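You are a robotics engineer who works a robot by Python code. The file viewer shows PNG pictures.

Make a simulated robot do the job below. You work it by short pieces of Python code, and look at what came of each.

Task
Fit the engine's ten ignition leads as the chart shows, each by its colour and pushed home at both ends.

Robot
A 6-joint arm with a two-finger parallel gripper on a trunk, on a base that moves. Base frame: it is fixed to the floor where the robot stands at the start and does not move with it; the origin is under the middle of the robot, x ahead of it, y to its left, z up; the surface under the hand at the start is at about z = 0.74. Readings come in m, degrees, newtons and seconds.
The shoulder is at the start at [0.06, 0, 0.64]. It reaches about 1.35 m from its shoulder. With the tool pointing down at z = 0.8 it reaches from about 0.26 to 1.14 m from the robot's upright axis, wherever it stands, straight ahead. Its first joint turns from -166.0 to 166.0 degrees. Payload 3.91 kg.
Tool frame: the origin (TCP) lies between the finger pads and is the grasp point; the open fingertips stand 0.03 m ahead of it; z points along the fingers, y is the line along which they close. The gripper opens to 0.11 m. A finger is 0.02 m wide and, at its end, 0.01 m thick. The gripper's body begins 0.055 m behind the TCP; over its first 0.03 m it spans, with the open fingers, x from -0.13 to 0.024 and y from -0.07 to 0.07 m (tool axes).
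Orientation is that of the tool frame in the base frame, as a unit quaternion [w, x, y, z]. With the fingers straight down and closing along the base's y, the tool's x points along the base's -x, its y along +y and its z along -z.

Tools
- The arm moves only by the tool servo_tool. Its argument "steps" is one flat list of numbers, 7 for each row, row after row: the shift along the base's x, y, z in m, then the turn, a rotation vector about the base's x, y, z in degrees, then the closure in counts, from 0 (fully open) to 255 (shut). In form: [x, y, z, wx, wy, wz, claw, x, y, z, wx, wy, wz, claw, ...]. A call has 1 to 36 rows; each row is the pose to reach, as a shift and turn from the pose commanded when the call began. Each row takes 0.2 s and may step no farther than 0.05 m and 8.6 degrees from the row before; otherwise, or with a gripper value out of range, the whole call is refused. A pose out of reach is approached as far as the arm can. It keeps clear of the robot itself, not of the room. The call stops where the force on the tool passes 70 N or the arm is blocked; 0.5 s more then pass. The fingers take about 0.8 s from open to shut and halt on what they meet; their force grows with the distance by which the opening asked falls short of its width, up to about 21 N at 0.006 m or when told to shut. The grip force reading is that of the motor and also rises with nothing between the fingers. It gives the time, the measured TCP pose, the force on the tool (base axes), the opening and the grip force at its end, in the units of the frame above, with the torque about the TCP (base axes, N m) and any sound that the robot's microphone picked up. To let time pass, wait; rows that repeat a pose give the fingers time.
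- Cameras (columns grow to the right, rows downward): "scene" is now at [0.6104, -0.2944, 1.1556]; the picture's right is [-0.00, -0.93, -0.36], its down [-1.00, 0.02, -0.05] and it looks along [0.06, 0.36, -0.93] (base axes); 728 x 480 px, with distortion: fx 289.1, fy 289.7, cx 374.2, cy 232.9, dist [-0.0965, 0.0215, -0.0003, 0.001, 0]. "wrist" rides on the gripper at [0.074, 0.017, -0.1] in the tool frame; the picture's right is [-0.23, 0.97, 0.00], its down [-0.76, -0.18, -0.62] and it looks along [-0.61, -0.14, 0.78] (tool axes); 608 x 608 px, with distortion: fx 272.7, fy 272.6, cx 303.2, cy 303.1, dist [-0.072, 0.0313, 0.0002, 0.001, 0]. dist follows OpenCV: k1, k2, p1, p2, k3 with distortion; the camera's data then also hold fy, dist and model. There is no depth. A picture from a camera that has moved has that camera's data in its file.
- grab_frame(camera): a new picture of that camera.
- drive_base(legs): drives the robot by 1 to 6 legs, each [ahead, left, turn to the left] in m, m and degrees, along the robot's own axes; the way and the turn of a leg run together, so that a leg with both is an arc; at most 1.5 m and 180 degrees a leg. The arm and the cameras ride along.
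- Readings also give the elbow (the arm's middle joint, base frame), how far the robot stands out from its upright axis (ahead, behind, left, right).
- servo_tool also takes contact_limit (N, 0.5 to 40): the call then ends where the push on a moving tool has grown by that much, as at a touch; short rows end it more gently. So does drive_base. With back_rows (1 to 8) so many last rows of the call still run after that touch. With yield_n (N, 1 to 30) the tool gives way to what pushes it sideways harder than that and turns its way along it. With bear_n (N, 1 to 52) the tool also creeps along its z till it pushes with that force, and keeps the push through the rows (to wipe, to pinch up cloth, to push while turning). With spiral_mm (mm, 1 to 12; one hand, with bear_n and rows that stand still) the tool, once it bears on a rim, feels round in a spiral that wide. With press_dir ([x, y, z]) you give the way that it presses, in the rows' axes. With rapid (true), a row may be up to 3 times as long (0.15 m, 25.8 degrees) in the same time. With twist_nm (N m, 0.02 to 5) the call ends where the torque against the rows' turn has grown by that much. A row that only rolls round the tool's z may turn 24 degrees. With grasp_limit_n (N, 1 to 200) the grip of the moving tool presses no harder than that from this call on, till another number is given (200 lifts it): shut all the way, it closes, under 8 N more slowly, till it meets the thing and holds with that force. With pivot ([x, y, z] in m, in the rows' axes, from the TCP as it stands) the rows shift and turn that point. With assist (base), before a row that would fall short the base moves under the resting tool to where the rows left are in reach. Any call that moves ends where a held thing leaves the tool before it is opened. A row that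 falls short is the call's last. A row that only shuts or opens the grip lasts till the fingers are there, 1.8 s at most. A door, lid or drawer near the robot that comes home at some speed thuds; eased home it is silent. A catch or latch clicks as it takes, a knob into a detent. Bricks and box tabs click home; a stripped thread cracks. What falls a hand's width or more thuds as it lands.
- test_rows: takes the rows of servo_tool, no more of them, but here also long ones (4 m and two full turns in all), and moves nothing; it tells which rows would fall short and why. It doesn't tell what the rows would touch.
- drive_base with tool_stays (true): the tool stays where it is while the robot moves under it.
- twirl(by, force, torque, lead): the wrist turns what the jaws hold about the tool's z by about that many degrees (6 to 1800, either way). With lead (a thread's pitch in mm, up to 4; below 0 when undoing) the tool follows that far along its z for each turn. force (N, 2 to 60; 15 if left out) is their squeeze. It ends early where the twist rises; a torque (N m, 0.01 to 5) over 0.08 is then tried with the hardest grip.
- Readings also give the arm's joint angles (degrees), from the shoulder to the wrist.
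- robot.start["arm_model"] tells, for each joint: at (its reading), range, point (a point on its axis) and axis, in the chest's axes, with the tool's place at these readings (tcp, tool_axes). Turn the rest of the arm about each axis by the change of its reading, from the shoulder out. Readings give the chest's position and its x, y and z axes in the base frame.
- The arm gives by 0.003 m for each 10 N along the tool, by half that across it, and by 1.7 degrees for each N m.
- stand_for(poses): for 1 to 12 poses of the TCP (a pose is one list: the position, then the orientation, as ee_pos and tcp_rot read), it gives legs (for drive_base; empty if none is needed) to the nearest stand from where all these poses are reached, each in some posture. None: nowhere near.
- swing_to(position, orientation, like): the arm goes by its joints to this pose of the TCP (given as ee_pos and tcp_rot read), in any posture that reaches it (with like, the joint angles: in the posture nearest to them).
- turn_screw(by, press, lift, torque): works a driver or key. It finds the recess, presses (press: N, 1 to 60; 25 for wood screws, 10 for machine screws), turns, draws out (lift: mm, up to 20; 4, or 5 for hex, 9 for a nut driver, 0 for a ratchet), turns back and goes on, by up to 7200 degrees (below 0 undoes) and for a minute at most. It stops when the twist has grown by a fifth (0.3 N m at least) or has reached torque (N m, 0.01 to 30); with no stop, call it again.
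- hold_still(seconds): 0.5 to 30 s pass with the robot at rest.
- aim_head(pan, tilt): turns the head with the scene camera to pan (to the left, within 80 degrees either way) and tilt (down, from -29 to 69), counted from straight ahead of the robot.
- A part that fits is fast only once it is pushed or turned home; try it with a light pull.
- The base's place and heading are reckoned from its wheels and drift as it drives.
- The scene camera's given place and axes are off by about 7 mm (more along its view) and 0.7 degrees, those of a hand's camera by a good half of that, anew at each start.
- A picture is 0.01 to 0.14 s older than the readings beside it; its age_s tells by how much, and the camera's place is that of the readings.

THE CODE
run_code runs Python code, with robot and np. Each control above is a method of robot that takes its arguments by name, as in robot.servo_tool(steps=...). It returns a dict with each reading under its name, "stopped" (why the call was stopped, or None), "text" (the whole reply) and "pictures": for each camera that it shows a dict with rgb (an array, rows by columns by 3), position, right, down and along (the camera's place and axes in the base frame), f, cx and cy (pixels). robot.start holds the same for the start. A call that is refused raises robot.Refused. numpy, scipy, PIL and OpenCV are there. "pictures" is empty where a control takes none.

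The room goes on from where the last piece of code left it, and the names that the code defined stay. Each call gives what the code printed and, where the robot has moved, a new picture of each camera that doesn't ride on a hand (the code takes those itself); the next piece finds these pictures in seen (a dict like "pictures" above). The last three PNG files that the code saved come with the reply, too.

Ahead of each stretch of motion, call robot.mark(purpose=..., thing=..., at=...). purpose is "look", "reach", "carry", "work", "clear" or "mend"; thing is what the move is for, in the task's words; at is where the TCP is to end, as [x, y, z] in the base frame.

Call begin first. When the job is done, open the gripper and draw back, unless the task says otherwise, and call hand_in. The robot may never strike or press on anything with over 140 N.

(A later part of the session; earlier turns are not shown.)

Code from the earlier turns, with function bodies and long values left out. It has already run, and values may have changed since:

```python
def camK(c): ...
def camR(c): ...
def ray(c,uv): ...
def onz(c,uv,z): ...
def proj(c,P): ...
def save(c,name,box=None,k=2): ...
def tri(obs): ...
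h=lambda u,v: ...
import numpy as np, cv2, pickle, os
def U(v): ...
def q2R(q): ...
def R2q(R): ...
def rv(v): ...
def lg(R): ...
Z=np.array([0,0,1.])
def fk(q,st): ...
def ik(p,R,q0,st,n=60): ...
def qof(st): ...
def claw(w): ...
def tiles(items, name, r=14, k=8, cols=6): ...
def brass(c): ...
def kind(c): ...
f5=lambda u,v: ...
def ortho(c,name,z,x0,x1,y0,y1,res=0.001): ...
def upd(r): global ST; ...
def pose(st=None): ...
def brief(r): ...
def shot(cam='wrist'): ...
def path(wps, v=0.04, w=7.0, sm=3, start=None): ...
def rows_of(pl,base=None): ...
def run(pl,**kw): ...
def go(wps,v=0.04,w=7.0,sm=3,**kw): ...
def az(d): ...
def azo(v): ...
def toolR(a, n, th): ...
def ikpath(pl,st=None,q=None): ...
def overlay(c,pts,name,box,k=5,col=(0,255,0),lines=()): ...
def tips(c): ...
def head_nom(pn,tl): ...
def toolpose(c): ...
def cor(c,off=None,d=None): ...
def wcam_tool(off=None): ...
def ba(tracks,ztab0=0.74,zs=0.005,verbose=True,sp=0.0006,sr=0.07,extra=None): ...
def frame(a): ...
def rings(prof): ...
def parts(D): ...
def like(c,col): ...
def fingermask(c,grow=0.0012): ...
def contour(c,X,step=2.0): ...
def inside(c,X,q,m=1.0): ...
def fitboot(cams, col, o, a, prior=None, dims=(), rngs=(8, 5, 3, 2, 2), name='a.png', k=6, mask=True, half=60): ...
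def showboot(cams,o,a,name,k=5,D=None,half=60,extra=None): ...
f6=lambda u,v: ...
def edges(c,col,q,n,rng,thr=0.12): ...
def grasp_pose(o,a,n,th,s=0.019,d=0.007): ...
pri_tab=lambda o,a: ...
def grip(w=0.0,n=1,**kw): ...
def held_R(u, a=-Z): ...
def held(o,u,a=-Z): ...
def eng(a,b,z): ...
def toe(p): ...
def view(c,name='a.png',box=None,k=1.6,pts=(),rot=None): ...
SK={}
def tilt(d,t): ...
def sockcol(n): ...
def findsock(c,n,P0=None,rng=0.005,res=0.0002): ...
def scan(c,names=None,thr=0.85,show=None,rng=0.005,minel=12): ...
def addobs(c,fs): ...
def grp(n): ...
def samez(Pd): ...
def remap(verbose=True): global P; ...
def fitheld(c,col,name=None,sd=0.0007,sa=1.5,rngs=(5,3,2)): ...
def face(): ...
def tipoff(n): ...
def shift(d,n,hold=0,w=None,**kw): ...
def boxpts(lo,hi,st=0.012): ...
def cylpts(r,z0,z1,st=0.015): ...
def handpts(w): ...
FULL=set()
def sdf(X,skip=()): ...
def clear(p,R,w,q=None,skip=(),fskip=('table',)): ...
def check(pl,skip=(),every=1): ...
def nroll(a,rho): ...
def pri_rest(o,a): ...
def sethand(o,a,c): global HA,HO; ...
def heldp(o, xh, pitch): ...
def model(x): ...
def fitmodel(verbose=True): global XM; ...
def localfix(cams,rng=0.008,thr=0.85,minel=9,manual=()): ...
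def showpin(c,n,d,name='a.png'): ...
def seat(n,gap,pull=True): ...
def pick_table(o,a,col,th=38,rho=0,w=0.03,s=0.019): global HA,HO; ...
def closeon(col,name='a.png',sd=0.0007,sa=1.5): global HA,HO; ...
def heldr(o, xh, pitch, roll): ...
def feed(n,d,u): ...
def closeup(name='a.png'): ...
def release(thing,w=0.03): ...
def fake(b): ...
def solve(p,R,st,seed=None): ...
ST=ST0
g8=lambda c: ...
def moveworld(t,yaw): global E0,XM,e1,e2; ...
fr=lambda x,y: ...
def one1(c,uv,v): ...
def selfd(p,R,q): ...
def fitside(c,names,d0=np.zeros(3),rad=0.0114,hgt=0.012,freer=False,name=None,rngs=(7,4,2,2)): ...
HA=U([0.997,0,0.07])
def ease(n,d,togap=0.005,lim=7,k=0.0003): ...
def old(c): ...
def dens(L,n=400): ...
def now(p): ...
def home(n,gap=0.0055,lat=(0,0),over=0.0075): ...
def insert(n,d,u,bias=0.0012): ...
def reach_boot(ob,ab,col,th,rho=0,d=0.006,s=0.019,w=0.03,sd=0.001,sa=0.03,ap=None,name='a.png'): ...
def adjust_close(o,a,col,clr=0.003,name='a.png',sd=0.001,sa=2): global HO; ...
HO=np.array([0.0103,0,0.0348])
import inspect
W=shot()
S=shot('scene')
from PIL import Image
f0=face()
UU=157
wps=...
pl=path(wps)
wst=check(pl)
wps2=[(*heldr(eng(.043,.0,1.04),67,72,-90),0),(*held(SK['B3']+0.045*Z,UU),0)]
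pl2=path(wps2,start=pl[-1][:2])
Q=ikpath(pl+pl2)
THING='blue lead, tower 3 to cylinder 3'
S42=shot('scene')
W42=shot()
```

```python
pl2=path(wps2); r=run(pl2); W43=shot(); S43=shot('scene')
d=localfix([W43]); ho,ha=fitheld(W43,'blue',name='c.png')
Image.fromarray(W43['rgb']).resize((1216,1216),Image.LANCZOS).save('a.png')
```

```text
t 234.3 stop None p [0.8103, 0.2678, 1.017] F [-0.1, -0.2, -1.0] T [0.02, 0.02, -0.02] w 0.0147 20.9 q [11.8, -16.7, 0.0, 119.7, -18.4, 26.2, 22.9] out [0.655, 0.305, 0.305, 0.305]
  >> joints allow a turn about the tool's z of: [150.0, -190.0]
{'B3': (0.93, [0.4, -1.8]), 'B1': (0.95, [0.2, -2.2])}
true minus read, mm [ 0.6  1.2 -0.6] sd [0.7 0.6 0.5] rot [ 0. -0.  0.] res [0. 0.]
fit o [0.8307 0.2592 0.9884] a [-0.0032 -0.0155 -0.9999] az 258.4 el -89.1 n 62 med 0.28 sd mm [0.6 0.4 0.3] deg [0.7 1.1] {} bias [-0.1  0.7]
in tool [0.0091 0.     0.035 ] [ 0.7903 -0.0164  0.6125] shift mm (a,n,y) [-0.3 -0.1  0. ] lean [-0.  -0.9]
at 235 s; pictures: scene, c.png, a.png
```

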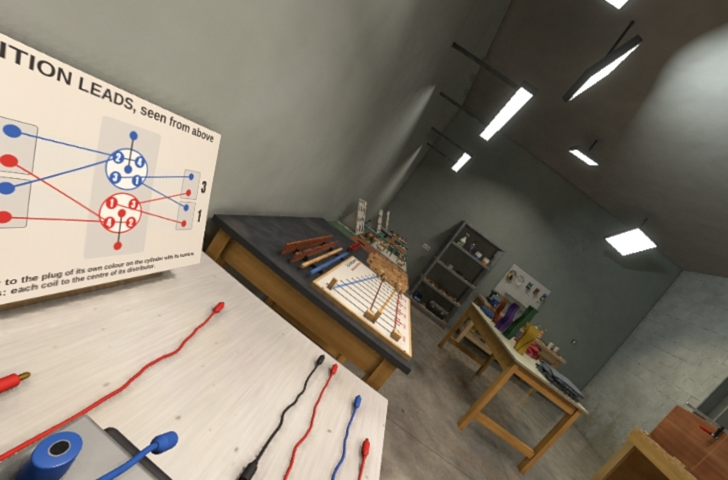

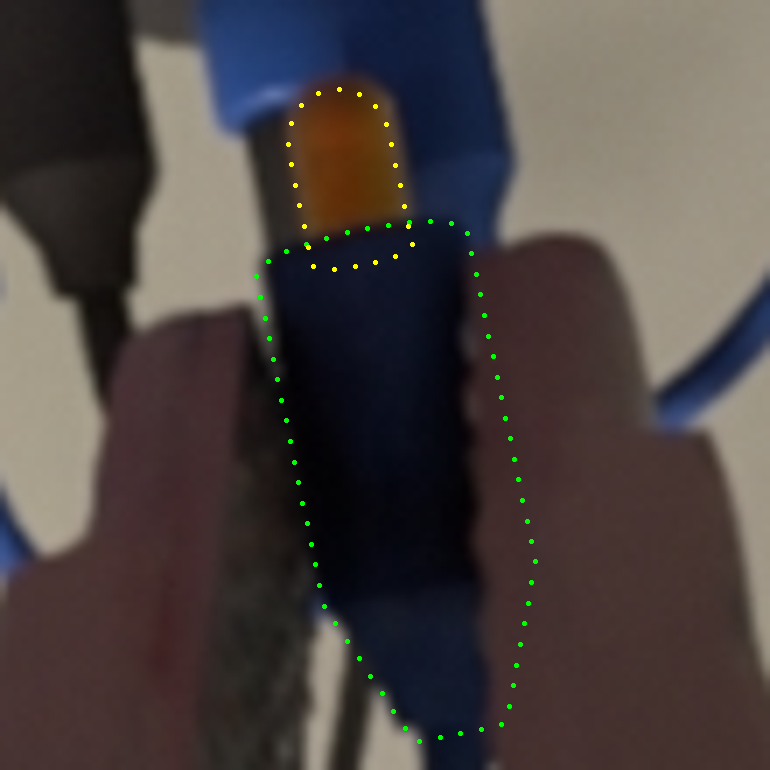

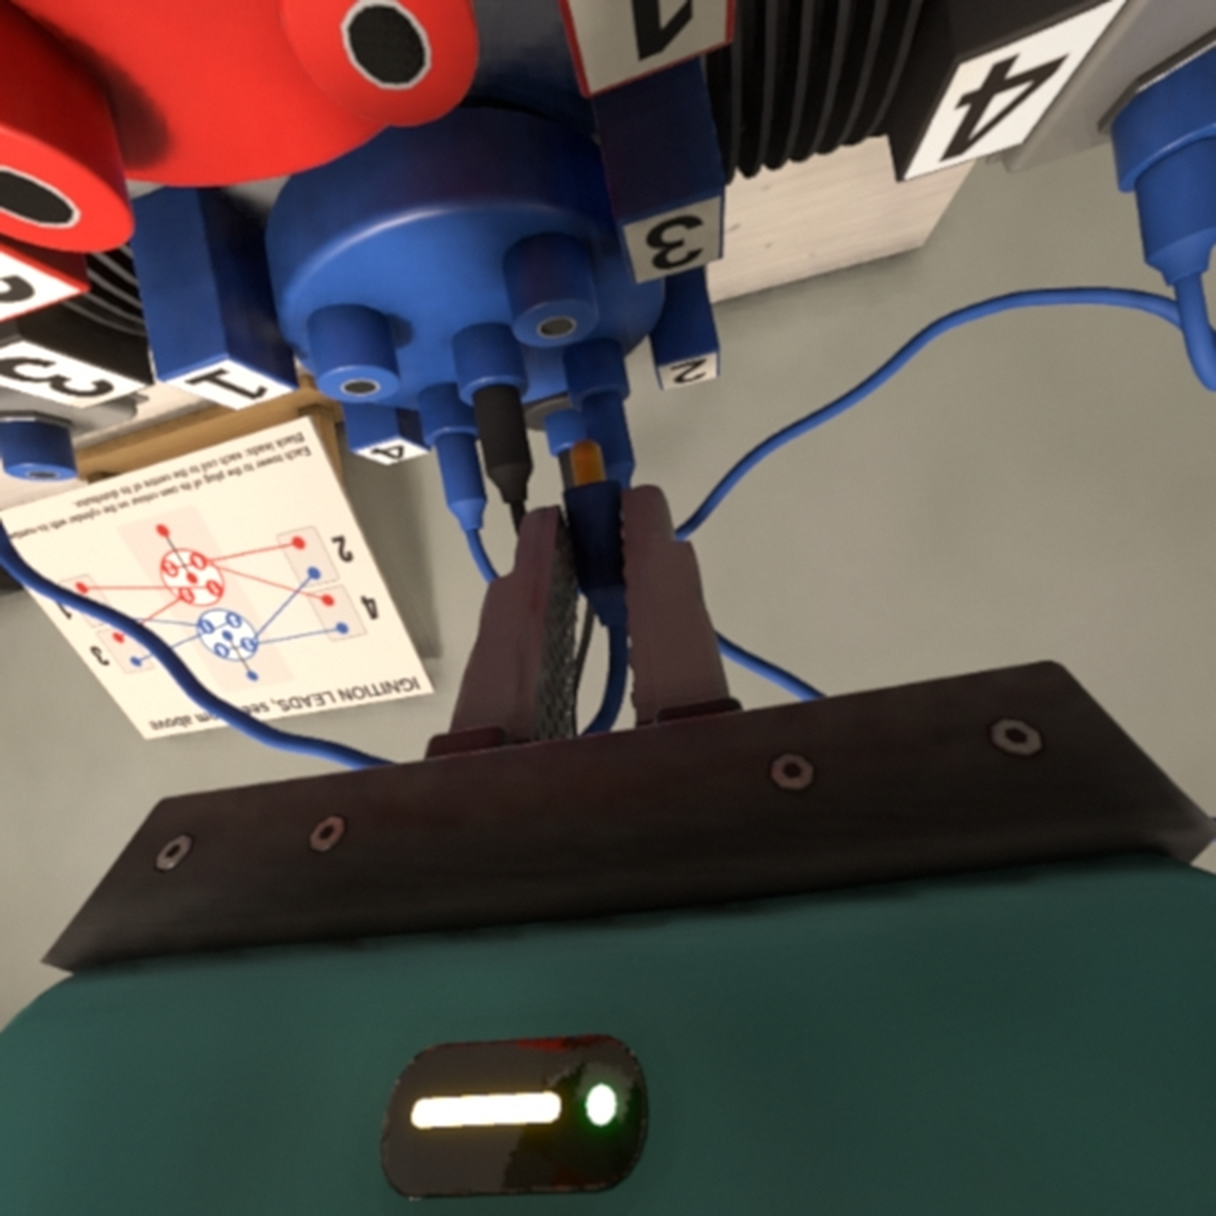

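```python
def home(n,gap=0.0055,lat=(0,0),over=0.0075):
    st=[]
    for f in [.2,.4,.6,.8,1,1]: st+=[lat[0],lat[1],-(gap+over)*f,0,0,0,255]
    r=upd(robot.servo_tool(steps=st,contact_limit=26)); brief(r)
    if 'snap' not in r['text']: print('NO SNAP'); return False
    fz=r['ft_force'][2]; z=r['ee_pos'][2]; r=shift([0,0,(max(fz,0)+4)*0.0004+(0.001 if r['stopped'] else 0)],3,hold=2); print('rose mm',round((r['ee_pos'][2]-z)*1e3,1))
    FULL.add(n); return True
ok=insert('B3',d,UU,bias=0.0005); print(ok); W44=closeup(); S44=shot('scene')
```

```text
t 236.4 stop None p [0.8081, 0.2681, 0.9911] F [0.2, 0.1, -0.4] T [0.06, 0.0, 0.02] w 0.0147 20.6 q [11.9, -16.4, 0.0, 122.0, -19.7, 24.1, 24.2] out [0.652, 0.305, 0.305, 0.305]
  >> joints allow a turn about the tool's z of: [150.0, -190.0]
t 237.7 stop stopped in row 3: the force on the tool changed by as much as was asked; the commanded pose now lies on the row's line, as far along as the tool got p [0.8078, 0.2684, 0.9834] F [0.2, -0.3, 1.2] T [0.02, -0.01, -0.02] w 0.0147 21.0 q [11.9, -16.2, 0.0, 122.7, -20.6, 23.1, 25.2] out [0.653, 0.305, 0.305, 0.305]
  >> joints allow a turn about the tool's z of: [150.0, -200.0] | stopped in row 3: the force on the tool changed by as much as was asked; the commanded pose now lies on the row's line, as far along as the tool got
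gap mm 9.8
on the rim, no clear side push
False
at 238 s; pictures: scene, a.png
```

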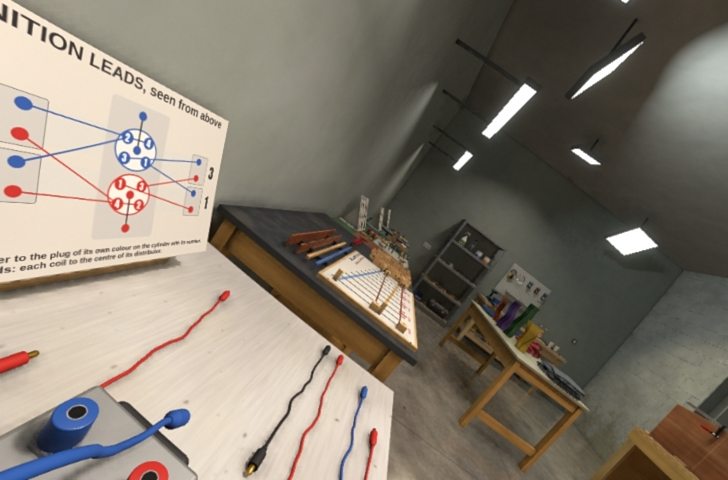

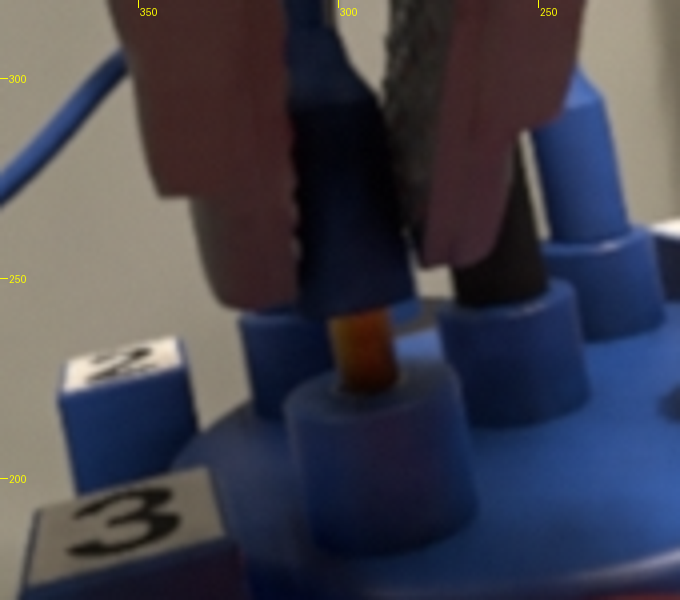

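```python
d_=d-az(UU)*0.0005
ok,gap=ease('B3',d_,0.0055,k=0.00022)
if gap<0.0085:
    F=np.array(ST['ft_force']); lat=np.clip(F[:2]*0.0002,-.001,.001)*(np.linalg.norm(F[:2])>1.5)
    ok=home('B3',gap-max(F[2],0)*0.00045,tuple(lat))
print(ok); W44=closeup(); S44=shot('scene')
```

```text
t 239.0 stop stopped in row 3: the force on the tool changed by as much as was asked; the commanded pose now lies on the row's line, as far along as the tool got p [0.8097, 0.2679, 0.9826] F [3.1, 0.3, -0.9] T [-0.02, -0.12, 0.02] w 0.0147 21.1 q [12.0, -16.2, 0.0, 122.8, -20.7, 22.7, 25.4] out [0.654, 0.305, 0.305, 0.305]
  >> joints allow a turn about the tool's z of: [150.0, -200.0] | stopped in row 3: the force on the tool changed by as much as was asked; the commanded pose now lies on the row's line, as far along as the tool got
lat [ 0.     -0.0001] gap mm 9.0
False
at 239 s; pictures: scene, a.png
```

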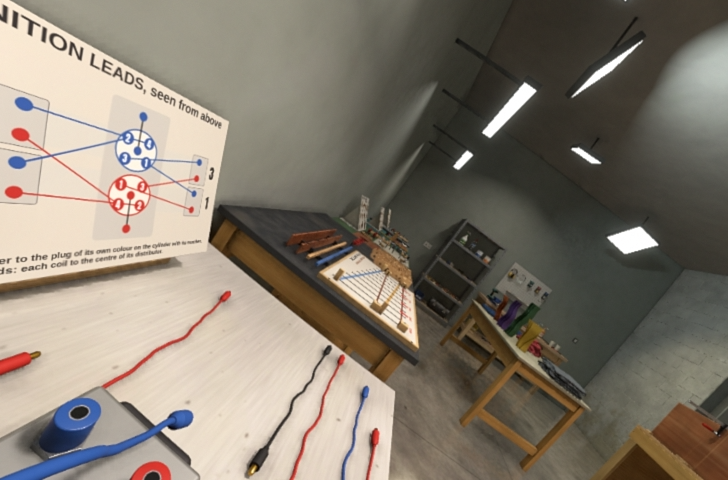

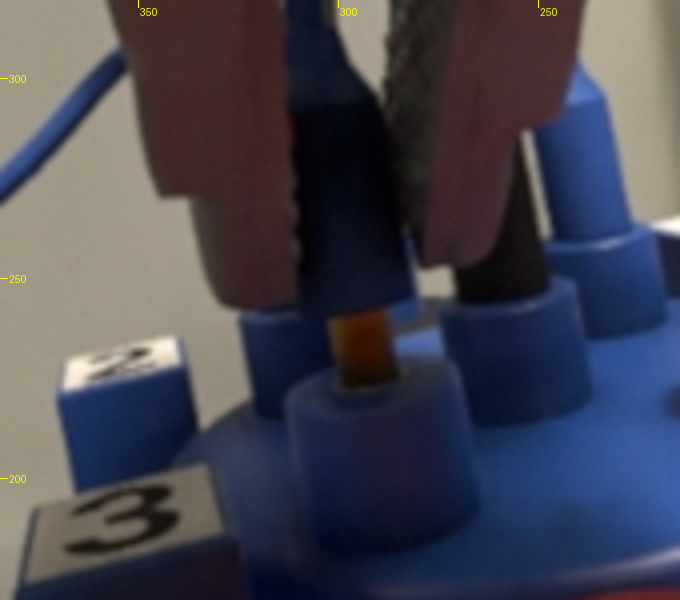

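```python
F=np.array(ST['ft_force']); lat=np.clip(F[:2]*0.0003,-.001,.001)
ok=home('B3',0.009,tuple(lat),over=0.007)
print(ok); W44=closeup(); S44=shot('scene')
```

```text
t 240.4 stop None p [0.8088, 0.2677, 0.9728] F [4.4, -0.9, 13.6] T [-0.15, -0.5, 0.05] w 0.0146 21.0 q [11.9, -16.0, 0.0, 124.1, -23.1, 20.6, 27.8] out [0.654, 0.305, 0.305, 0.305]
  >> joints allow a turn about the tool's z of: [140.0, -200.0] | heard: snap
t 241.6 stop None p [0.8093, 0.2675, 0.9732] F [4.0, 0.5, -3.4] T [-0.04, -0.13, 0.01] w 0.0146 20.6 q [12.0, -16.0, 0.0, 123.7, -21.8, 21.6, 26.4] out [0.654, 0.305, 0.305, 0.305]
  >> mean force: [4.12, -0.42, -1.82] | joints allow a turn about the tool's z of: [140.0, -200.0]
rose mm 0.4
True
at 242 s; pictures: scene, a.png
```

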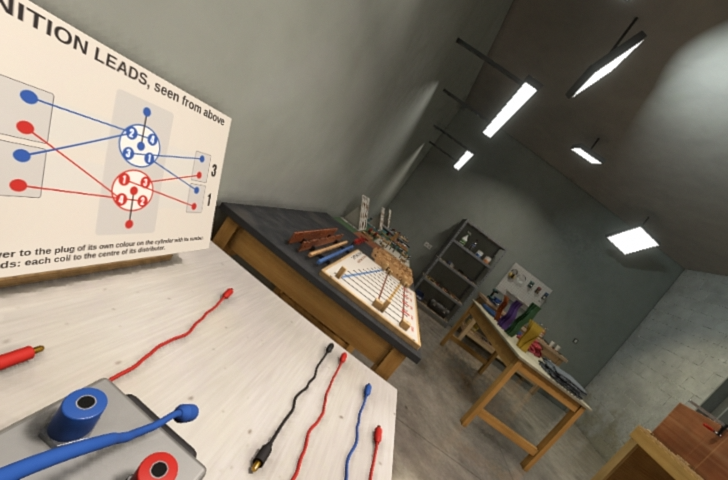

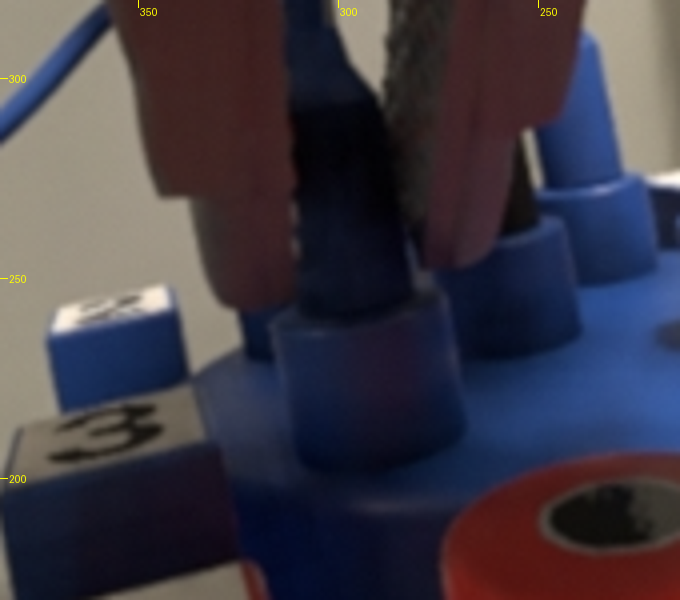

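```python
view(S44,'a.png',(120,370,230,460),8,rot=False)
c=cor(S44); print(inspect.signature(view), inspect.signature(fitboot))
for z in (0.86,0.87,0.88,0.89,0.90):
    print(z, toe(onz(c,(177,414),z)), toe(onz(c,(193,411),z)))
print(toe(c['position']))
```

```text
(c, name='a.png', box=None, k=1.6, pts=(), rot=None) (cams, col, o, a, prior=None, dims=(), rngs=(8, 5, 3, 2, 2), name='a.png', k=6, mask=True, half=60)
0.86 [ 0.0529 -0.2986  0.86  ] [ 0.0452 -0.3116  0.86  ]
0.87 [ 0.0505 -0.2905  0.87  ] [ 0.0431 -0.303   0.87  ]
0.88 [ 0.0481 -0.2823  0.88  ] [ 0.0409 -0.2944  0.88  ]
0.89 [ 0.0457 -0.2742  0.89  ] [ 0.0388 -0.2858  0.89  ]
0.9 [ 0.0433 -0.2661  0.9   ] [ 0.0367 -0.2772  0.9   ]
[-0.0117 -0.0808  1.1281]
at 242 s; pictures: a.png
```

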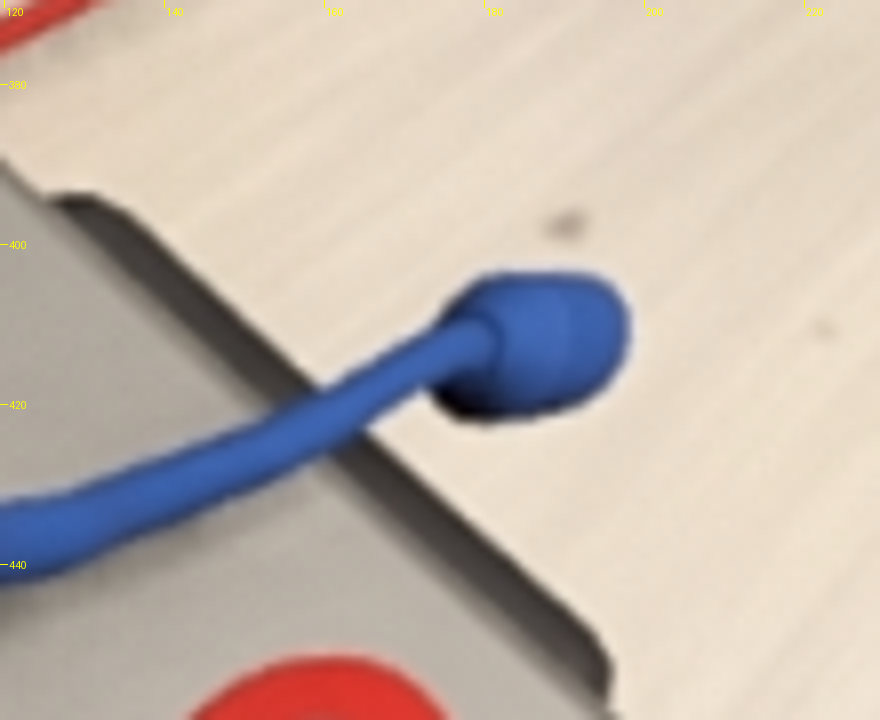

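```python
def edir(x,y,z): return U(eng(x,y,0)-eng(0,0,0)+Z*z)
ab=edir(0,-np.cos(np.radians(42)),-np.sin(np.radians(42))); rear=eng(0.049,-0.285,0.876); ob=rear+ab*0.036
o,a,_=fitboot([cor(S44)],'blue',ob,ab,prior=lambda o,a:[(o-ob)@U(ob-S44['position'])/0.004,*( (a-ab)/0.3)],rngs=(8,5,3,2),name='a.png',half=40,k=8,mask=False)
print(toe(o))
pg,Rg=grasp_pose(o,a,nroll(a,0),30,d=0.006)
p,R=pose(); w0=(p-0.04*R[:,2]+[0,0,0.02],R,0.03)
wps=[w0,(eng(-.04,-.06,1.07),toolR(az(185),Z,-40),0.03),(eng(.01,-.24,1.03),toolR(az(228),Z,-25),0.032),(pg-0.085*Rg[:,2],Rg,0.032)]
pl=path(wps); print(len(pl)); check(pl); Q=ikpath(pl); print(np.round(Q[::4],1)); print(min(selfd(p,R,q[:6]) for (p,R,_),q in zip(pl,Q)))
```

```text
fit o [ 0.7157 -0.0686  0.8533] a [-0.3224 -0.698  -0.6394] az 245.2 el -39.7 n 49 med 0.09 sd mm [0.4 2.6 3. ] deg [0.9 1.4] {} bias [-0.4  0. ]
[ 0.0475 -0.3144  0.8533]
18
rows 18 clear {'body': (0.0543, 'R1', 0), 'wrist': (0.0755, 'R4', 0), 'cam': (0.0187, 'R4', 0), 'head': (0.104, 'B3', 0), 'fing': (-0.0046, 'B3', 0), 'arm': (0.1158, 'dist', 0)} | joint room [115.0, 64.0, 24.0, 132.0, 28.0, 55.0] ikerr 0.0001 max step 18.0 q end [49.0, 10.0, 89.0, 9.0, 85.0, -117.0]
[[  12.   -16.7  123.4  -20.5   22.7   25.     0. ]
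 [  25.2  -19.8  116.9   20.4   41.   -30.2    0. ]
 [  41.1  -11.6  107.1   32.4   67.9  -68.9    0. ]
 [  48.4    0.5   96.1   26.1   85.   -96.2    0. ]
 [  49.3    9.4   89.5   10.4   85.6 -115.1    0. ]]
0.043
at 242 s; pictures: a.png
```

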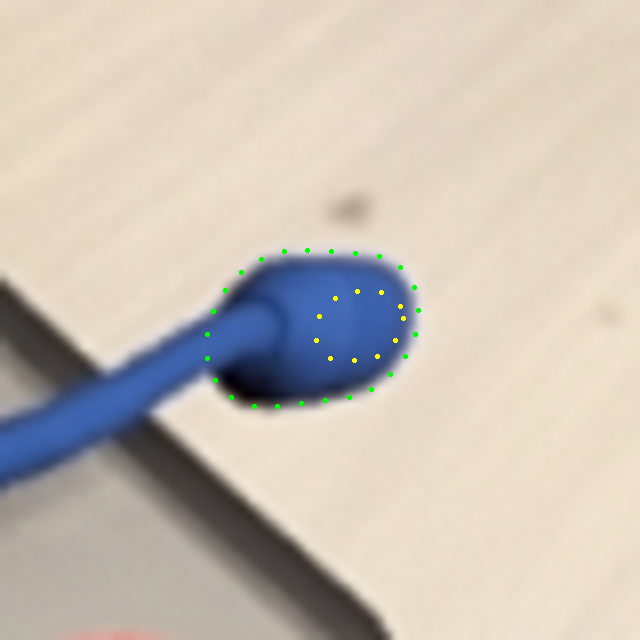

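```python
w0=release(THING); wps[0]=w0
robot.mark(purpose='reach',thing='free end of the blue lead from tower 3',at=pg.tolist())
r=run(path(wps)); W45=shot()
ob,ab=o,a
o1,a1,_=fitboot([cor(W45)],'blue',ob,ab,prior=lambda o,a:[*((o-ob)/0.006),*((a-ab)/0.15)],rngs=(12,8,5,3,2),name='b.png',half=60,k=6)
o2,a2,_=fitboot([cor(W45),cor(S44)],'blue',o1,a1,rngs=(5,3,2),name='c.png',half=60,k=4)
print(toe(o1),toe(o2)); view(W45,'a.png')
```

```text
t 242.6 stop None p [0.8091, 0.2675, 0.973] F [-0.7, 0.0, -0.8] T [0.0, -0.01, -0.02] w 0.0303 0.2 q [12.0, -15.9, 0.0, 123.7, -21.9, 21.6, 26.5] out [0.657, 0.305, 0.305, 0.305]
  >> mean force: [0.38, -0.16, 0.21] | joints allow a turn about the tool's z of: [140.0, -200.0]
t 247.4 stop None p [0.7097, -0.0775, 0.9732] F [-0.1, -0.3, -0.1] T [-0.01, 0.02, 0.03] w 0.0314 0.1 q [49.3, 9.5, 0.0, 89.4, 8.9, 85.2, -116.7] out [0.649, 0.305, 0.305, 0.597]
  >> joints allow a turn about the tool's z of: [280.0, -50.0]
fit o [ 0.7174 -0.0694  0.8559] a [-0.305  -0.7181 -0.6255] az 247.0 el -38.7 n 102 med 0.18 sd mm [1.  1.2 3.1] deg [2.4 1. ] {} bias [ 1.  -0.2]
fit o [ 0.7181 -0.0683  0.8532] a [-0.312  -0.7221 -0.6175] az 246.6 el -38.1 n 141 med 0.27 sd mm [0.2 0.2 0.3] deg [1.4 0.7] {} bias [ 1.2 -0.   0.3  0. ]
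[ 0.0494 -0.3145  0.8559] [ 0.0497 -0.3132  0.8532]
at 247 s; pictures: scene, b.png, c.png, a.png
```

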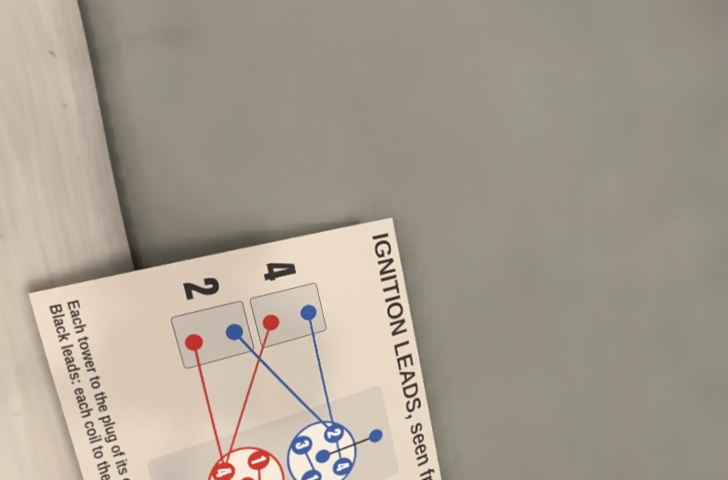

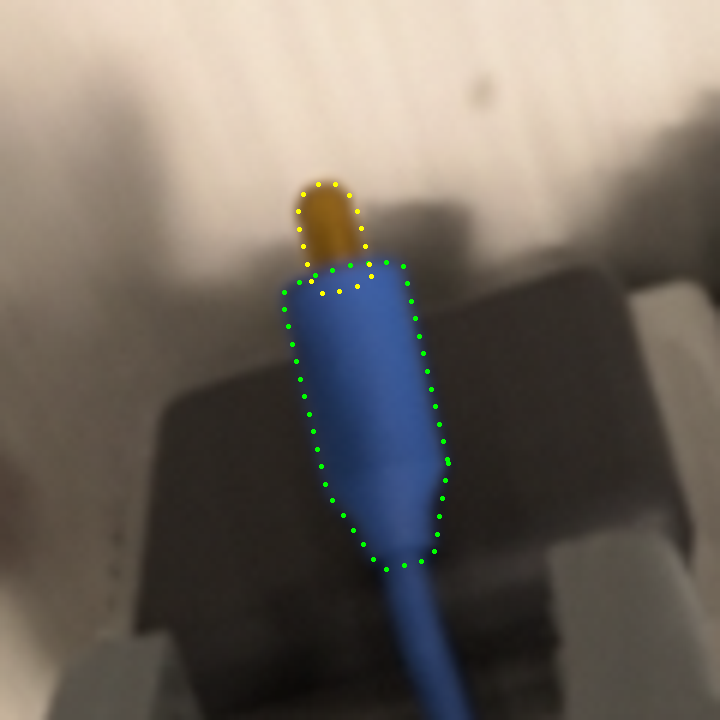

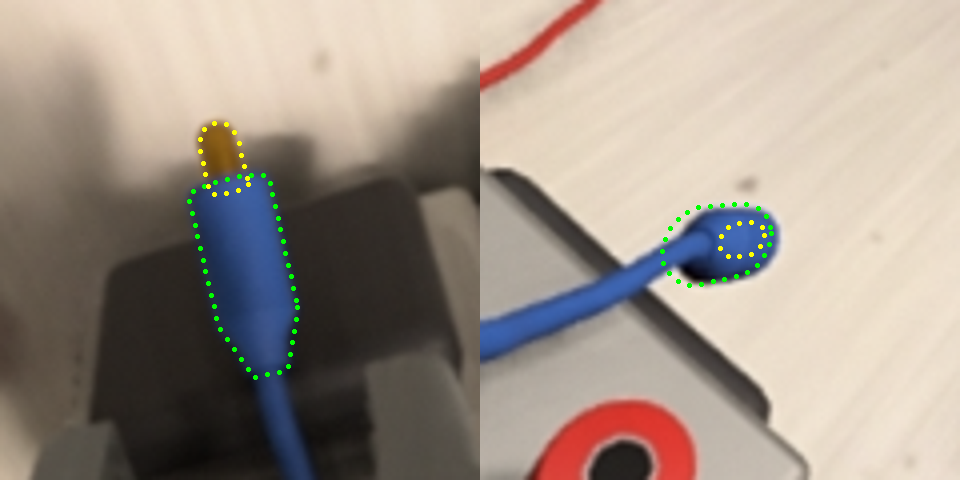

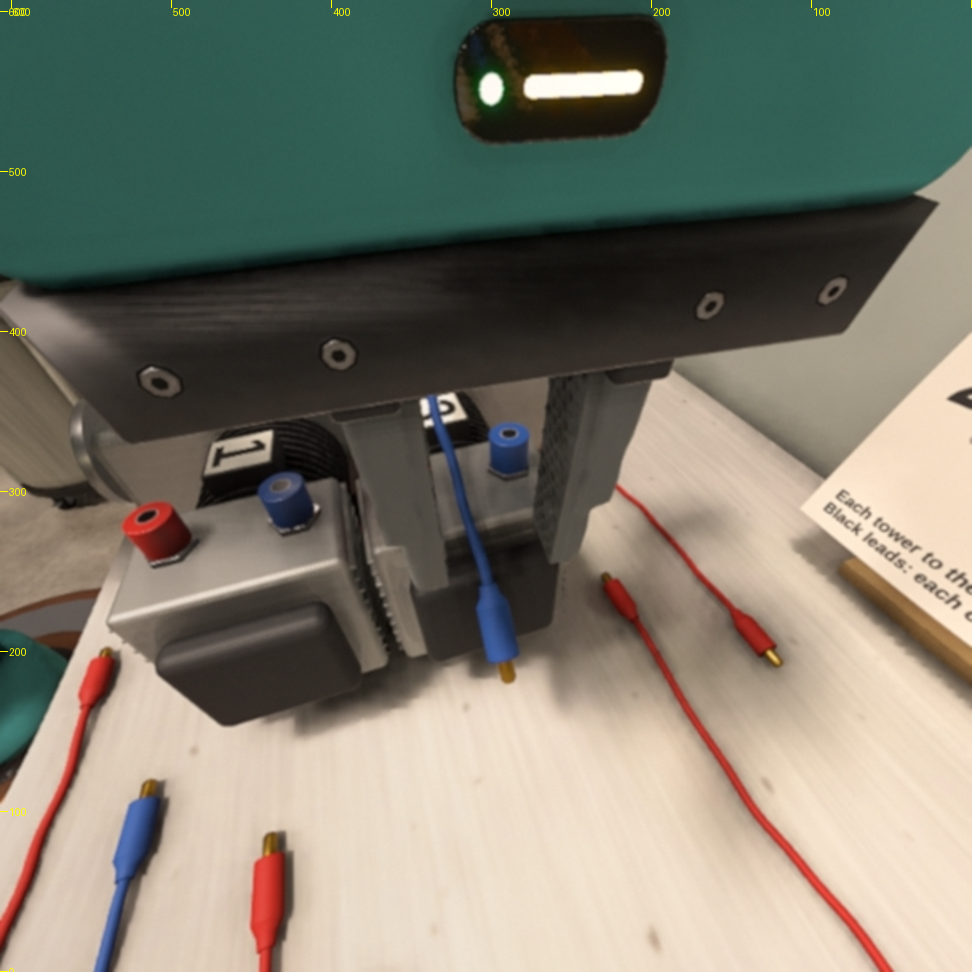

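```python
ob=(o1+2*o2)/3; ab=U(a1+a2)
c,o,a=reach_boot(ob,ab,'blue',th=30,rho=0,sd=0.0015); print(HO,HA)
```

```text
rows 8 clear {'body': (0.0632, 'rheads', 7), 'wrist': (0.1146, 'r3', 7), 'cam': (0.1382, 'rheads', 7), 'head': (0.0708, 'b3', 7), 'fing': (0.0203, 'rcov', 7), 'arm': (0.1559, 'r3', 7)} | joint room [115.0, 94.0, 50.0, 155.0, 31.0, 54.0] ikerr 0.0000 max step 2.0 q end [48.0, 10.0, 97.0, 8.0, 76.0, -118.0]
self 0.048
t 248.9 stop None p [0.7186, -0.0668, 0.9102] F [-0.9, 0.3, -0.4] T [-0.03, -0.01, 0.01] w 0.0304 0.0 q [47.7, 10.0, 0.0, 95.2, 7.7, 78.6, -117.2] out [0.659, 0.305, 0.305, 0.586]
  >> joints allow a turn about the tool's z of: [290.0, -50.0]
t 250.4 stop None p [0.7206, -0.066, 0.8906] F [1.2, 0.0, 0.4] T [0.0, 0.0, 0.0] w 0.0304 0.0 q [47.6, 10.3, 0.0, 97.1, 7.7, 76.0, -117.4] out [0.66, 0.305, 0.305, 0.584]
  >> joints allow a turn about the tool's z of: [290.0, -50.0]
fit o [ 0.7179 -0.0698  0.8568] a [-0.2971 -0.7095 -0.639 ] az 247.3 el -39.7 n 151 med 0.20 sd mm [0.3 0.5 0.8] deg [1.  0.4] {} bias [0.  0.3]
before closing [0.0093 0.0009 0.0329] [ 0.8519 -0.01    0.5235]
theta 31.57180060728813
[0.0093 0.     0.0329] [0.852  0.     0.5236]
at 250 s; pictures: scene, a.png
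```

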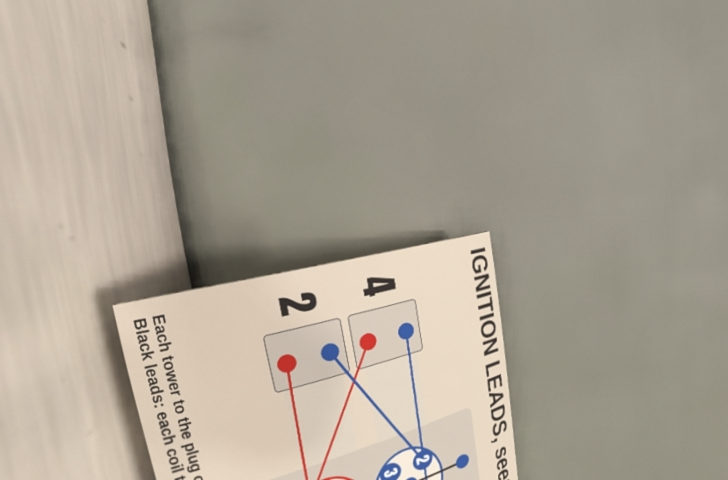

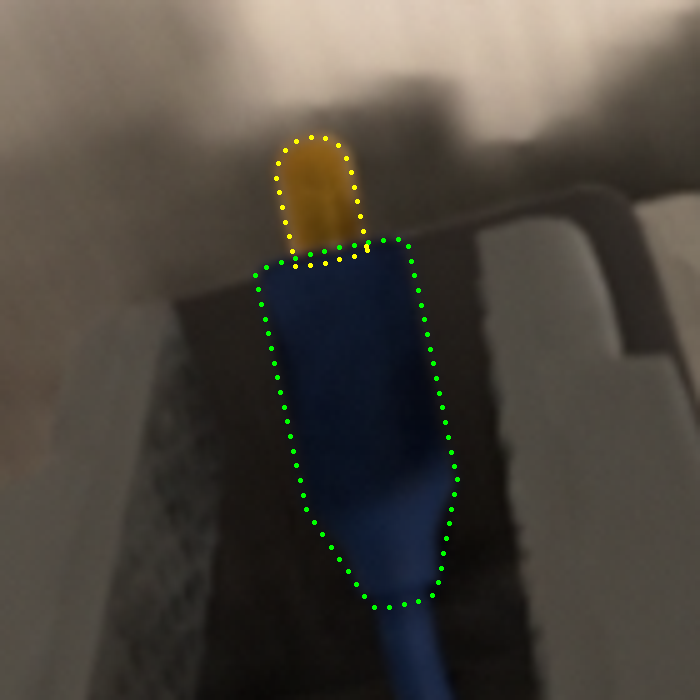

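```python
c=adjust_close(o,a,'blue',clr=0.0025); print(HO,HA)
f0=face(); UU=250
wps=[(*heldp(f0+0.05*Z+edir(0,1,0)*0.004,248,50),0),(*heldp(eng(.075,-.275,.965),250,75),0),(*held(SK['b3']+0.045*Z,UU),0)]
pl=path(wps,v=0.03); print(len(pl)); check(pl); Q=ikpath(pl); print(np.round(Q[::2],1)); print(min(selfd(p,R,q[:6]) for (p,R,_),q in zip(pl,Q)))
print(clear(*held(SK['b3'],UU),0.0147))
```

```text
corner clearance mm 0.9 shift [0.5 1.1 1. ]
t 251.5 stop None p [0.7211, -0.0645, 0.891] F [-0.2, -0.3, -1.1] T [0.02, 0.03, -0.02] w 0.0146 21.4 q [47.5, 10.3, 0.0, 97.2, 7.6, 76.1, -117.2] out [0.661, 0.305, 0.305, 0.583]
  >> mean force: [-0.04, 0.1, 0.1] | joints allow a turn about the tool's z of: [290.0, -50.0]
fit o [ 0.7185 -0.0694  0.856 ] a [-0.3075 -0.7149 -0.628 ] az 246.7 el -38.9 n 69 med 0.23 sd mm [0.3 0.4 0.8] deg [1.4 0.7] {} bias [0.1 0.1]
in tool [0.0104 0.0002 0.0339] [ 0.8592 -0.0049  0.5116] shift mm (a,n,y) [-0.1 -0.3  0.2] lean [ 0.8 -0.3]
corner clearance mm 2.4
[0.0106 0.     0.0337] [0.852  0.     0.5236]
10
rows 10 clear {'body': (0.074, 'rheads', 0), 'wrist': (0.1265, 'r3', 0), 'cam': (0.1162, 'rheads', 9), 'head': (0.0839, 'b3', 0), 'fing': (0.0201, 'rcov', 0), 'arm': (0.1669, 'r3', 0)} | joint room [112.0, 95.0, 51.0, 115.0, 7.0, 49.0] ikerr 0.0000 max step 6.0 q end [51.0, 17.0, 88.0, 49.0, 108.0, -121.0]
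[[  48.    10.6   95.9    9.2   78.1 -118.2    0. ]
 [  50.2   11.8   91.    17.2   87.3 -121.6    0. ]
 [  51.9   14.3   86.4   27.3   97.1 -122.9    0. ]
 [  52.4   16.4   84.7   37.9  104.4 -122.2    0. ]
 [  51.5   17.2   87.1   47.2  107.2 -121.3    0. ]]
0.025
{'body': (0.0693, 'rheads'), 'wrist': (0.1288, 'rheads'), 'cam': (0.0936, 'rcov'), 'head': (0.1276, 'b3'), 'fing': (0.0028, 'b3')}
at 252 s; pictures: scene, a.png
```

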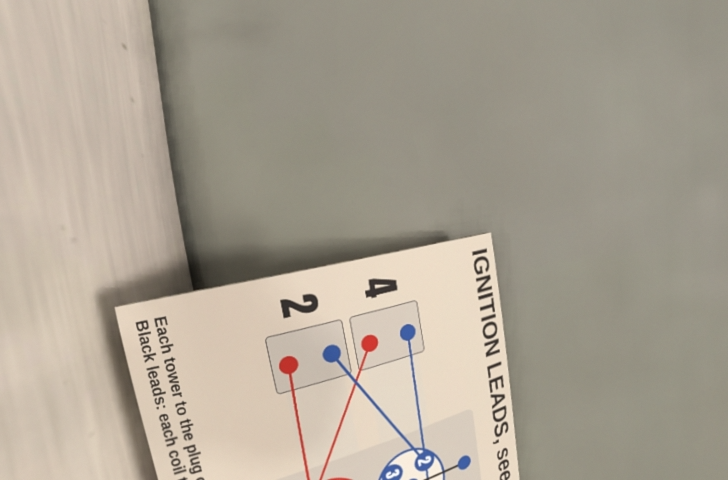

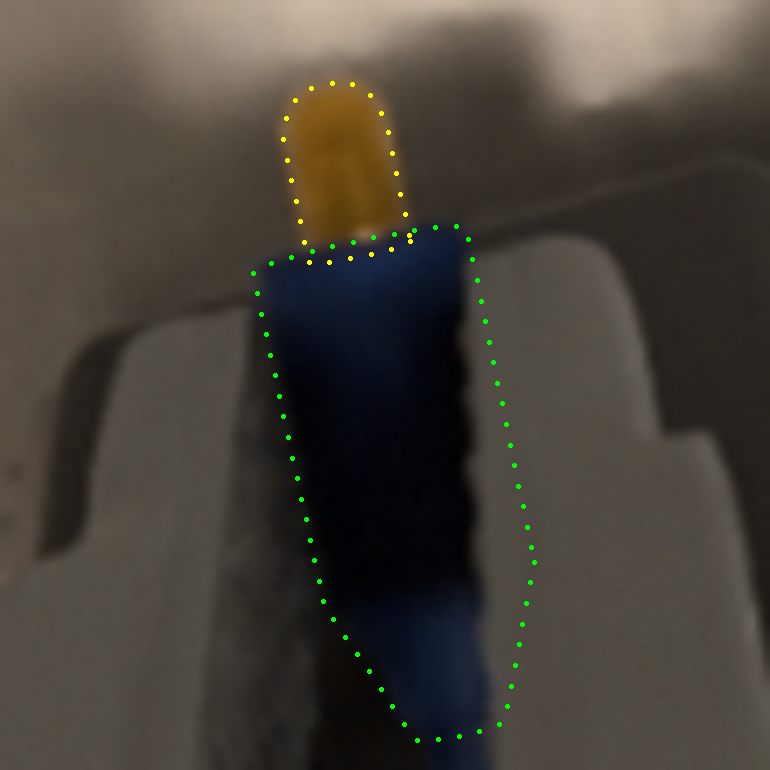

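```python
UU=232
wps=[(*heldp(f0+0.05*Z+edir(0,1,0)*0.004,245,50),0),(*heldp(eng(.075,-.275,.965),238,75),0),(*held(SK['b3']+0.045*Z,UU),0)]
pl=path(wps,v=0.03); check(pl); Q=ikpath(pl); print(min(selfd(p,R,q[:6]) for (p,R,_),q in zip(pl,Q)))
robot.mark(purpose='carry',thing=THING,at=pl[-1][0].tolist())
r=run(pl); W46=shot(); d=localfix([W46]); ho,ha=fitheld(W46,'blue',name='c.png'); view(W46,'a.png')
```

```text
rows 10 clear {'body': (0.074, 'rheads', 0), 'wrist': (0.1268, 'r3', 0), 'cam': (0.1015, 'rheads', 9), 'head': (0.0846, 'b3', 0), 'fing': (0.02, 'rcov', 0), 'arm': (0.1673, 'r3', 0)} | joint room [110.0, 95.0, 51.0, 109.0, 19.0, 53.0] ikerr 0.0000 max step 6.0 q end [53.0, 12.0, 95.0, 55.0, 94.0, -113.0]
0.037
t 253.9 stop None p [0.7729, -0.0089, 0.9867] F [1.1, 0.3, 0.0] T [-0.04, 0.02, 0.03] w 0.0146 20.8 q [53.2, 11.6, 0.0, 95.3, 55.1, 94.0, -113.1] out [0.65, 0.305, 0.305, 0.628]
  >> joints allow a turn about the tool's z of: [280.0, -50.0]
{'r3': (0.94, [1.6, 3.8])}
true minus read, mm [-0.5 -0.6 -1.6] sd [0.8 2.2 1.1] rot [-0. -0.  0.] res [0.]
fit o [0.7869 0.0095 0.959 ] a [-0.0234  0.0037 -0.9997] az 170.9 el -88.6 n 50 med 0.14 sd mm [0.5 0.5 0.2] deg [1.1 1. ] {} bias [-1. -0.]
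in tool [0.0114 0.0003 0.0342] [0.8564 0.0196 0.5159] shift mm (a,n,y) [ 1.  -0.   0.3] lean [0.5 1.1]
at 254 s; pictures: scene, c.png, a.png
```

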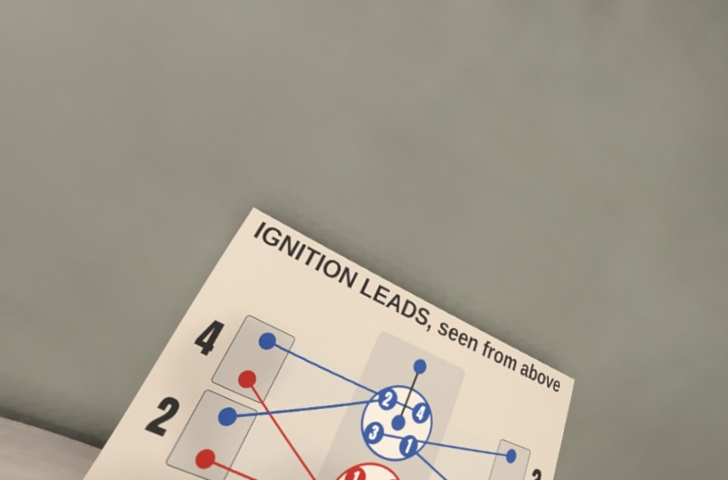

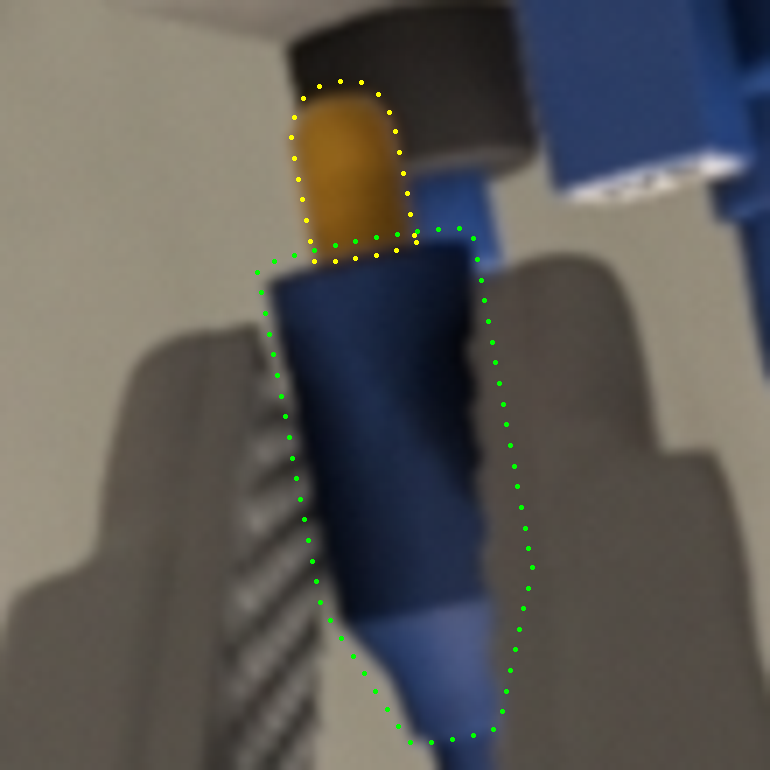

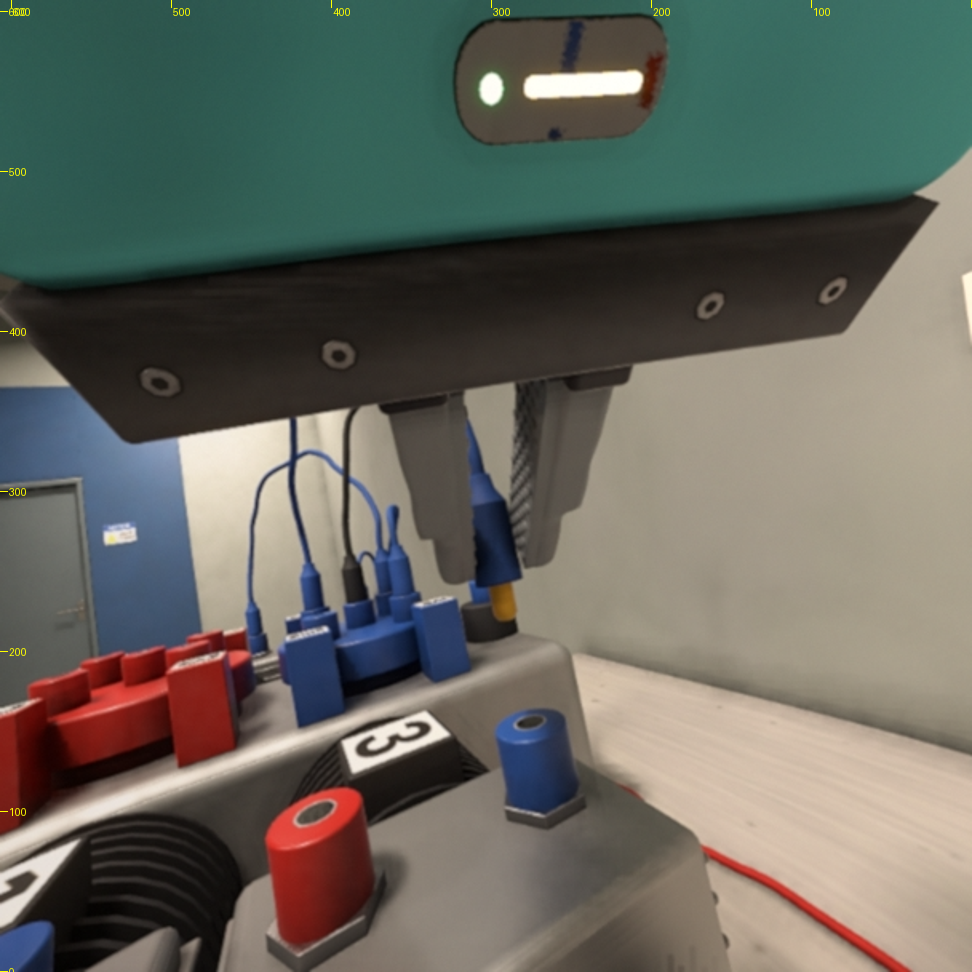

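```python
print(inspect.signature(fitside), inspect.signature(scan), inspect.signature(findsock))
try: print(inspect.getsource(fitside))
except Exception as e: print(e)
c=cor(W46); print({n:np.round(proj(c,SK[n]),1) for n in('b3','r3')})
view(W46,'a.png',(245,110,315,180),12,pts=[proj(c,SK['b3'])])
view(W46,'b.png',(370,40,450,130),10,pts=[proj(c,SK['r3'])])
print(scan(W46,['b3','r3'],rng=0.008,thr=0.6,minel=5)[0])
print(scan(W45,['b3','r3','b1','r1'],rng=0.008,thr=0.6,minel=5)[0])
```

```text
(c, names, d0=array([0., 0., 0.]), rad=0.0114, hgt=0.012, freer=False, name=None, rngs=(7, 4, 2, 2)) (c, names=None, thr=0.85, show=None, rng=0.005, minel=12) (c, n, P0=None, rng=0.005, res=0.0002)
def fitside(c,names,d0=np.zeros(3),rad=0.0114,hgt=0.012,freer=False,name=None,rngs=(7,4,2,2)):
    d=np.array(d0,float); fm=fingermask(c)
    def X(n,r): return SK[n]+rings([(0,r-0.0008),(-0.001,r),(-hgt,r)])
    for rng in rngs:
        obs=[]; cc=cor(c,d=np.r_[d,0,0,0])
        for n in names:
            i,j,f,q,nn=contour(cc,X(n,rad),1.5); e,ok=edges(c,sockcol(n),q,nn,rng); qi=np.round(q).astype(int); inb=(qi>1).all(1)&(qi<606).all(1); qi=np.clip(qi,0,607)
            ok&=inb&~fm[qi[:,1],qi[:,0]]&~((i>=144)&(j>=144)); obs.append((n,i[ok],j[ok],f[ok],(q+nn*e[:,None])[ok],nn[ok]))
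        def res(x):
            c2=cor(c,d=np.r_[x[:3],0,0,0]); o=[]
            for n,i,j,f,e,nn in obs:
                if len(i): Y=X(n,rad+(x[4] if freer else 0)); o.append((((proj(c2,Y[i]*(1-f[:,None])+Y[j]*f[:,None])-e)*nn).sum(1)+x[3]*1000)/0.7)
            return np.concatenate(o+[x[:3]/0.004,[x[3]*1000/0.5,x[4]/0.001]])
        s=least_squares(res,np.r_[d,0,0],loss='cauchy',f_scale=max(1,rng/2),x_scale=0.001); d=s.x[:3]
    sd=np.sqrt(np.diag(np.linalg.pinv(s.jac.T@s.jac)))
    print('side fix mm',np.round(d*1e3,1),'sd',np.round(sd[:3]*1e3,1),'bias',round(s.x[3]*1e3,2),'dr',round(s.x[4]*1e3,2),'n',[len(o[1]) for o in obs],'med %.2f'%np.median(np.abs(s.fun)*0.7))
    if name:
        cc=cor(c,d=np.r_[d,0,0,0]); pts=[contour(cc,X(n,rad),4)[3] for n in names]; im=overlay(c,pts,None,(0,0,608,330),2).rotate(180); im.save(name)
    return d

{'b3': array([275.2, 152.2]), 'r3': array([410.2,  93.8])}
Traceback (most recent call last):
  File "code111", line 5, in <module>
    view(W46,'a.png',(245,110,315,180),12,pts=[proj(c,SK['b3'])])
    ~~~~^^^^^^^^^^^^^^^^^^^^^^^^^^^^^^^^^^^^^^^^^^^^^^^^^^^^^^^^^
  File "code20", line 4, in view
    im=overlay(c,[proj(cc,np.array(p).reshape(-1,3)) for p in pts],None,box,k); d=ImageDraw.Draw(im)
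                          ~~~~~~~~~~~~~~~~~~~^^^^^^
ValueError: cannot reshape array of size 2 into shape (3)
at 254 s; pictures: none, as the robot has not moved
```

```python
view(W46,'a.png',(245,110,315,180),12,pts=[SK['b3']])
view(W46,'b.png',(370,40,450,130),10,pts=[SK['r3']])
print(scan(W46,['b3','r3'],rng=0.008,thr=0.6,minel=5)[0])
print(scan(W45,['b3','r3','b1','r1'],rng=0.008,thr=0.6,minel=5)[0])
fitside(W46,['b3'],d,rad=0.0111); fitside(W46,['r3'],d,rad=0.0111); ds=fitside(W46,['b3','r3'],d,rad=0.0111)
```

```text
{'b3': (0.8, [3.4, 2.6]), 'r3': (0.94, [1.6, 3.8])}
{'b3': (array([274.9253, 156.0531]), 0.798554539680481, array([0.0034, 0.0026, 0.    ])), 'r3': (array([410.2228,  99.1168]), 0.9445425271987915, array([0.0016, 0.0038, 0.    ]))}
{'b3': (0.95, [-1.2, -1.8]), 'b1': (0.92, [0.2, -2.6]), 'r1': (0.96, [0.0, -2.4])}
{'b3': (array([289.0531, 336.4775]), 0.9518455266952515, array([-0.0012, -0.0018,  0.    ])), 'b1': (array([431.204 , 304.0461]), 0.9198635220527649, array([ 0.0002, -0.0026,  0.    ])), 'r1': (array([515.4505, 284.7381]), 0.9578382968902588, array([ 0.    , -0.0024,  0.    ]))}
side fix mm [ 1.3  0.8 -2.5] sd [1.8 1.8 1.2] bias 0.1 dr 0.0 n [67] med 0.16
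side fix mm [ 1.7  5.3 -5.4] sd [0.6 1.9 1.1] bias -0.14 dr 0.0 n [94] med 0.24
side fix mm [-0.3 -0.8 -2.2] sd [0.1 0.2 0.1] bias 0.64 dr 0.0 n [66, 90] med 0.46
at 254 s; pictures: a.png, b.png
```

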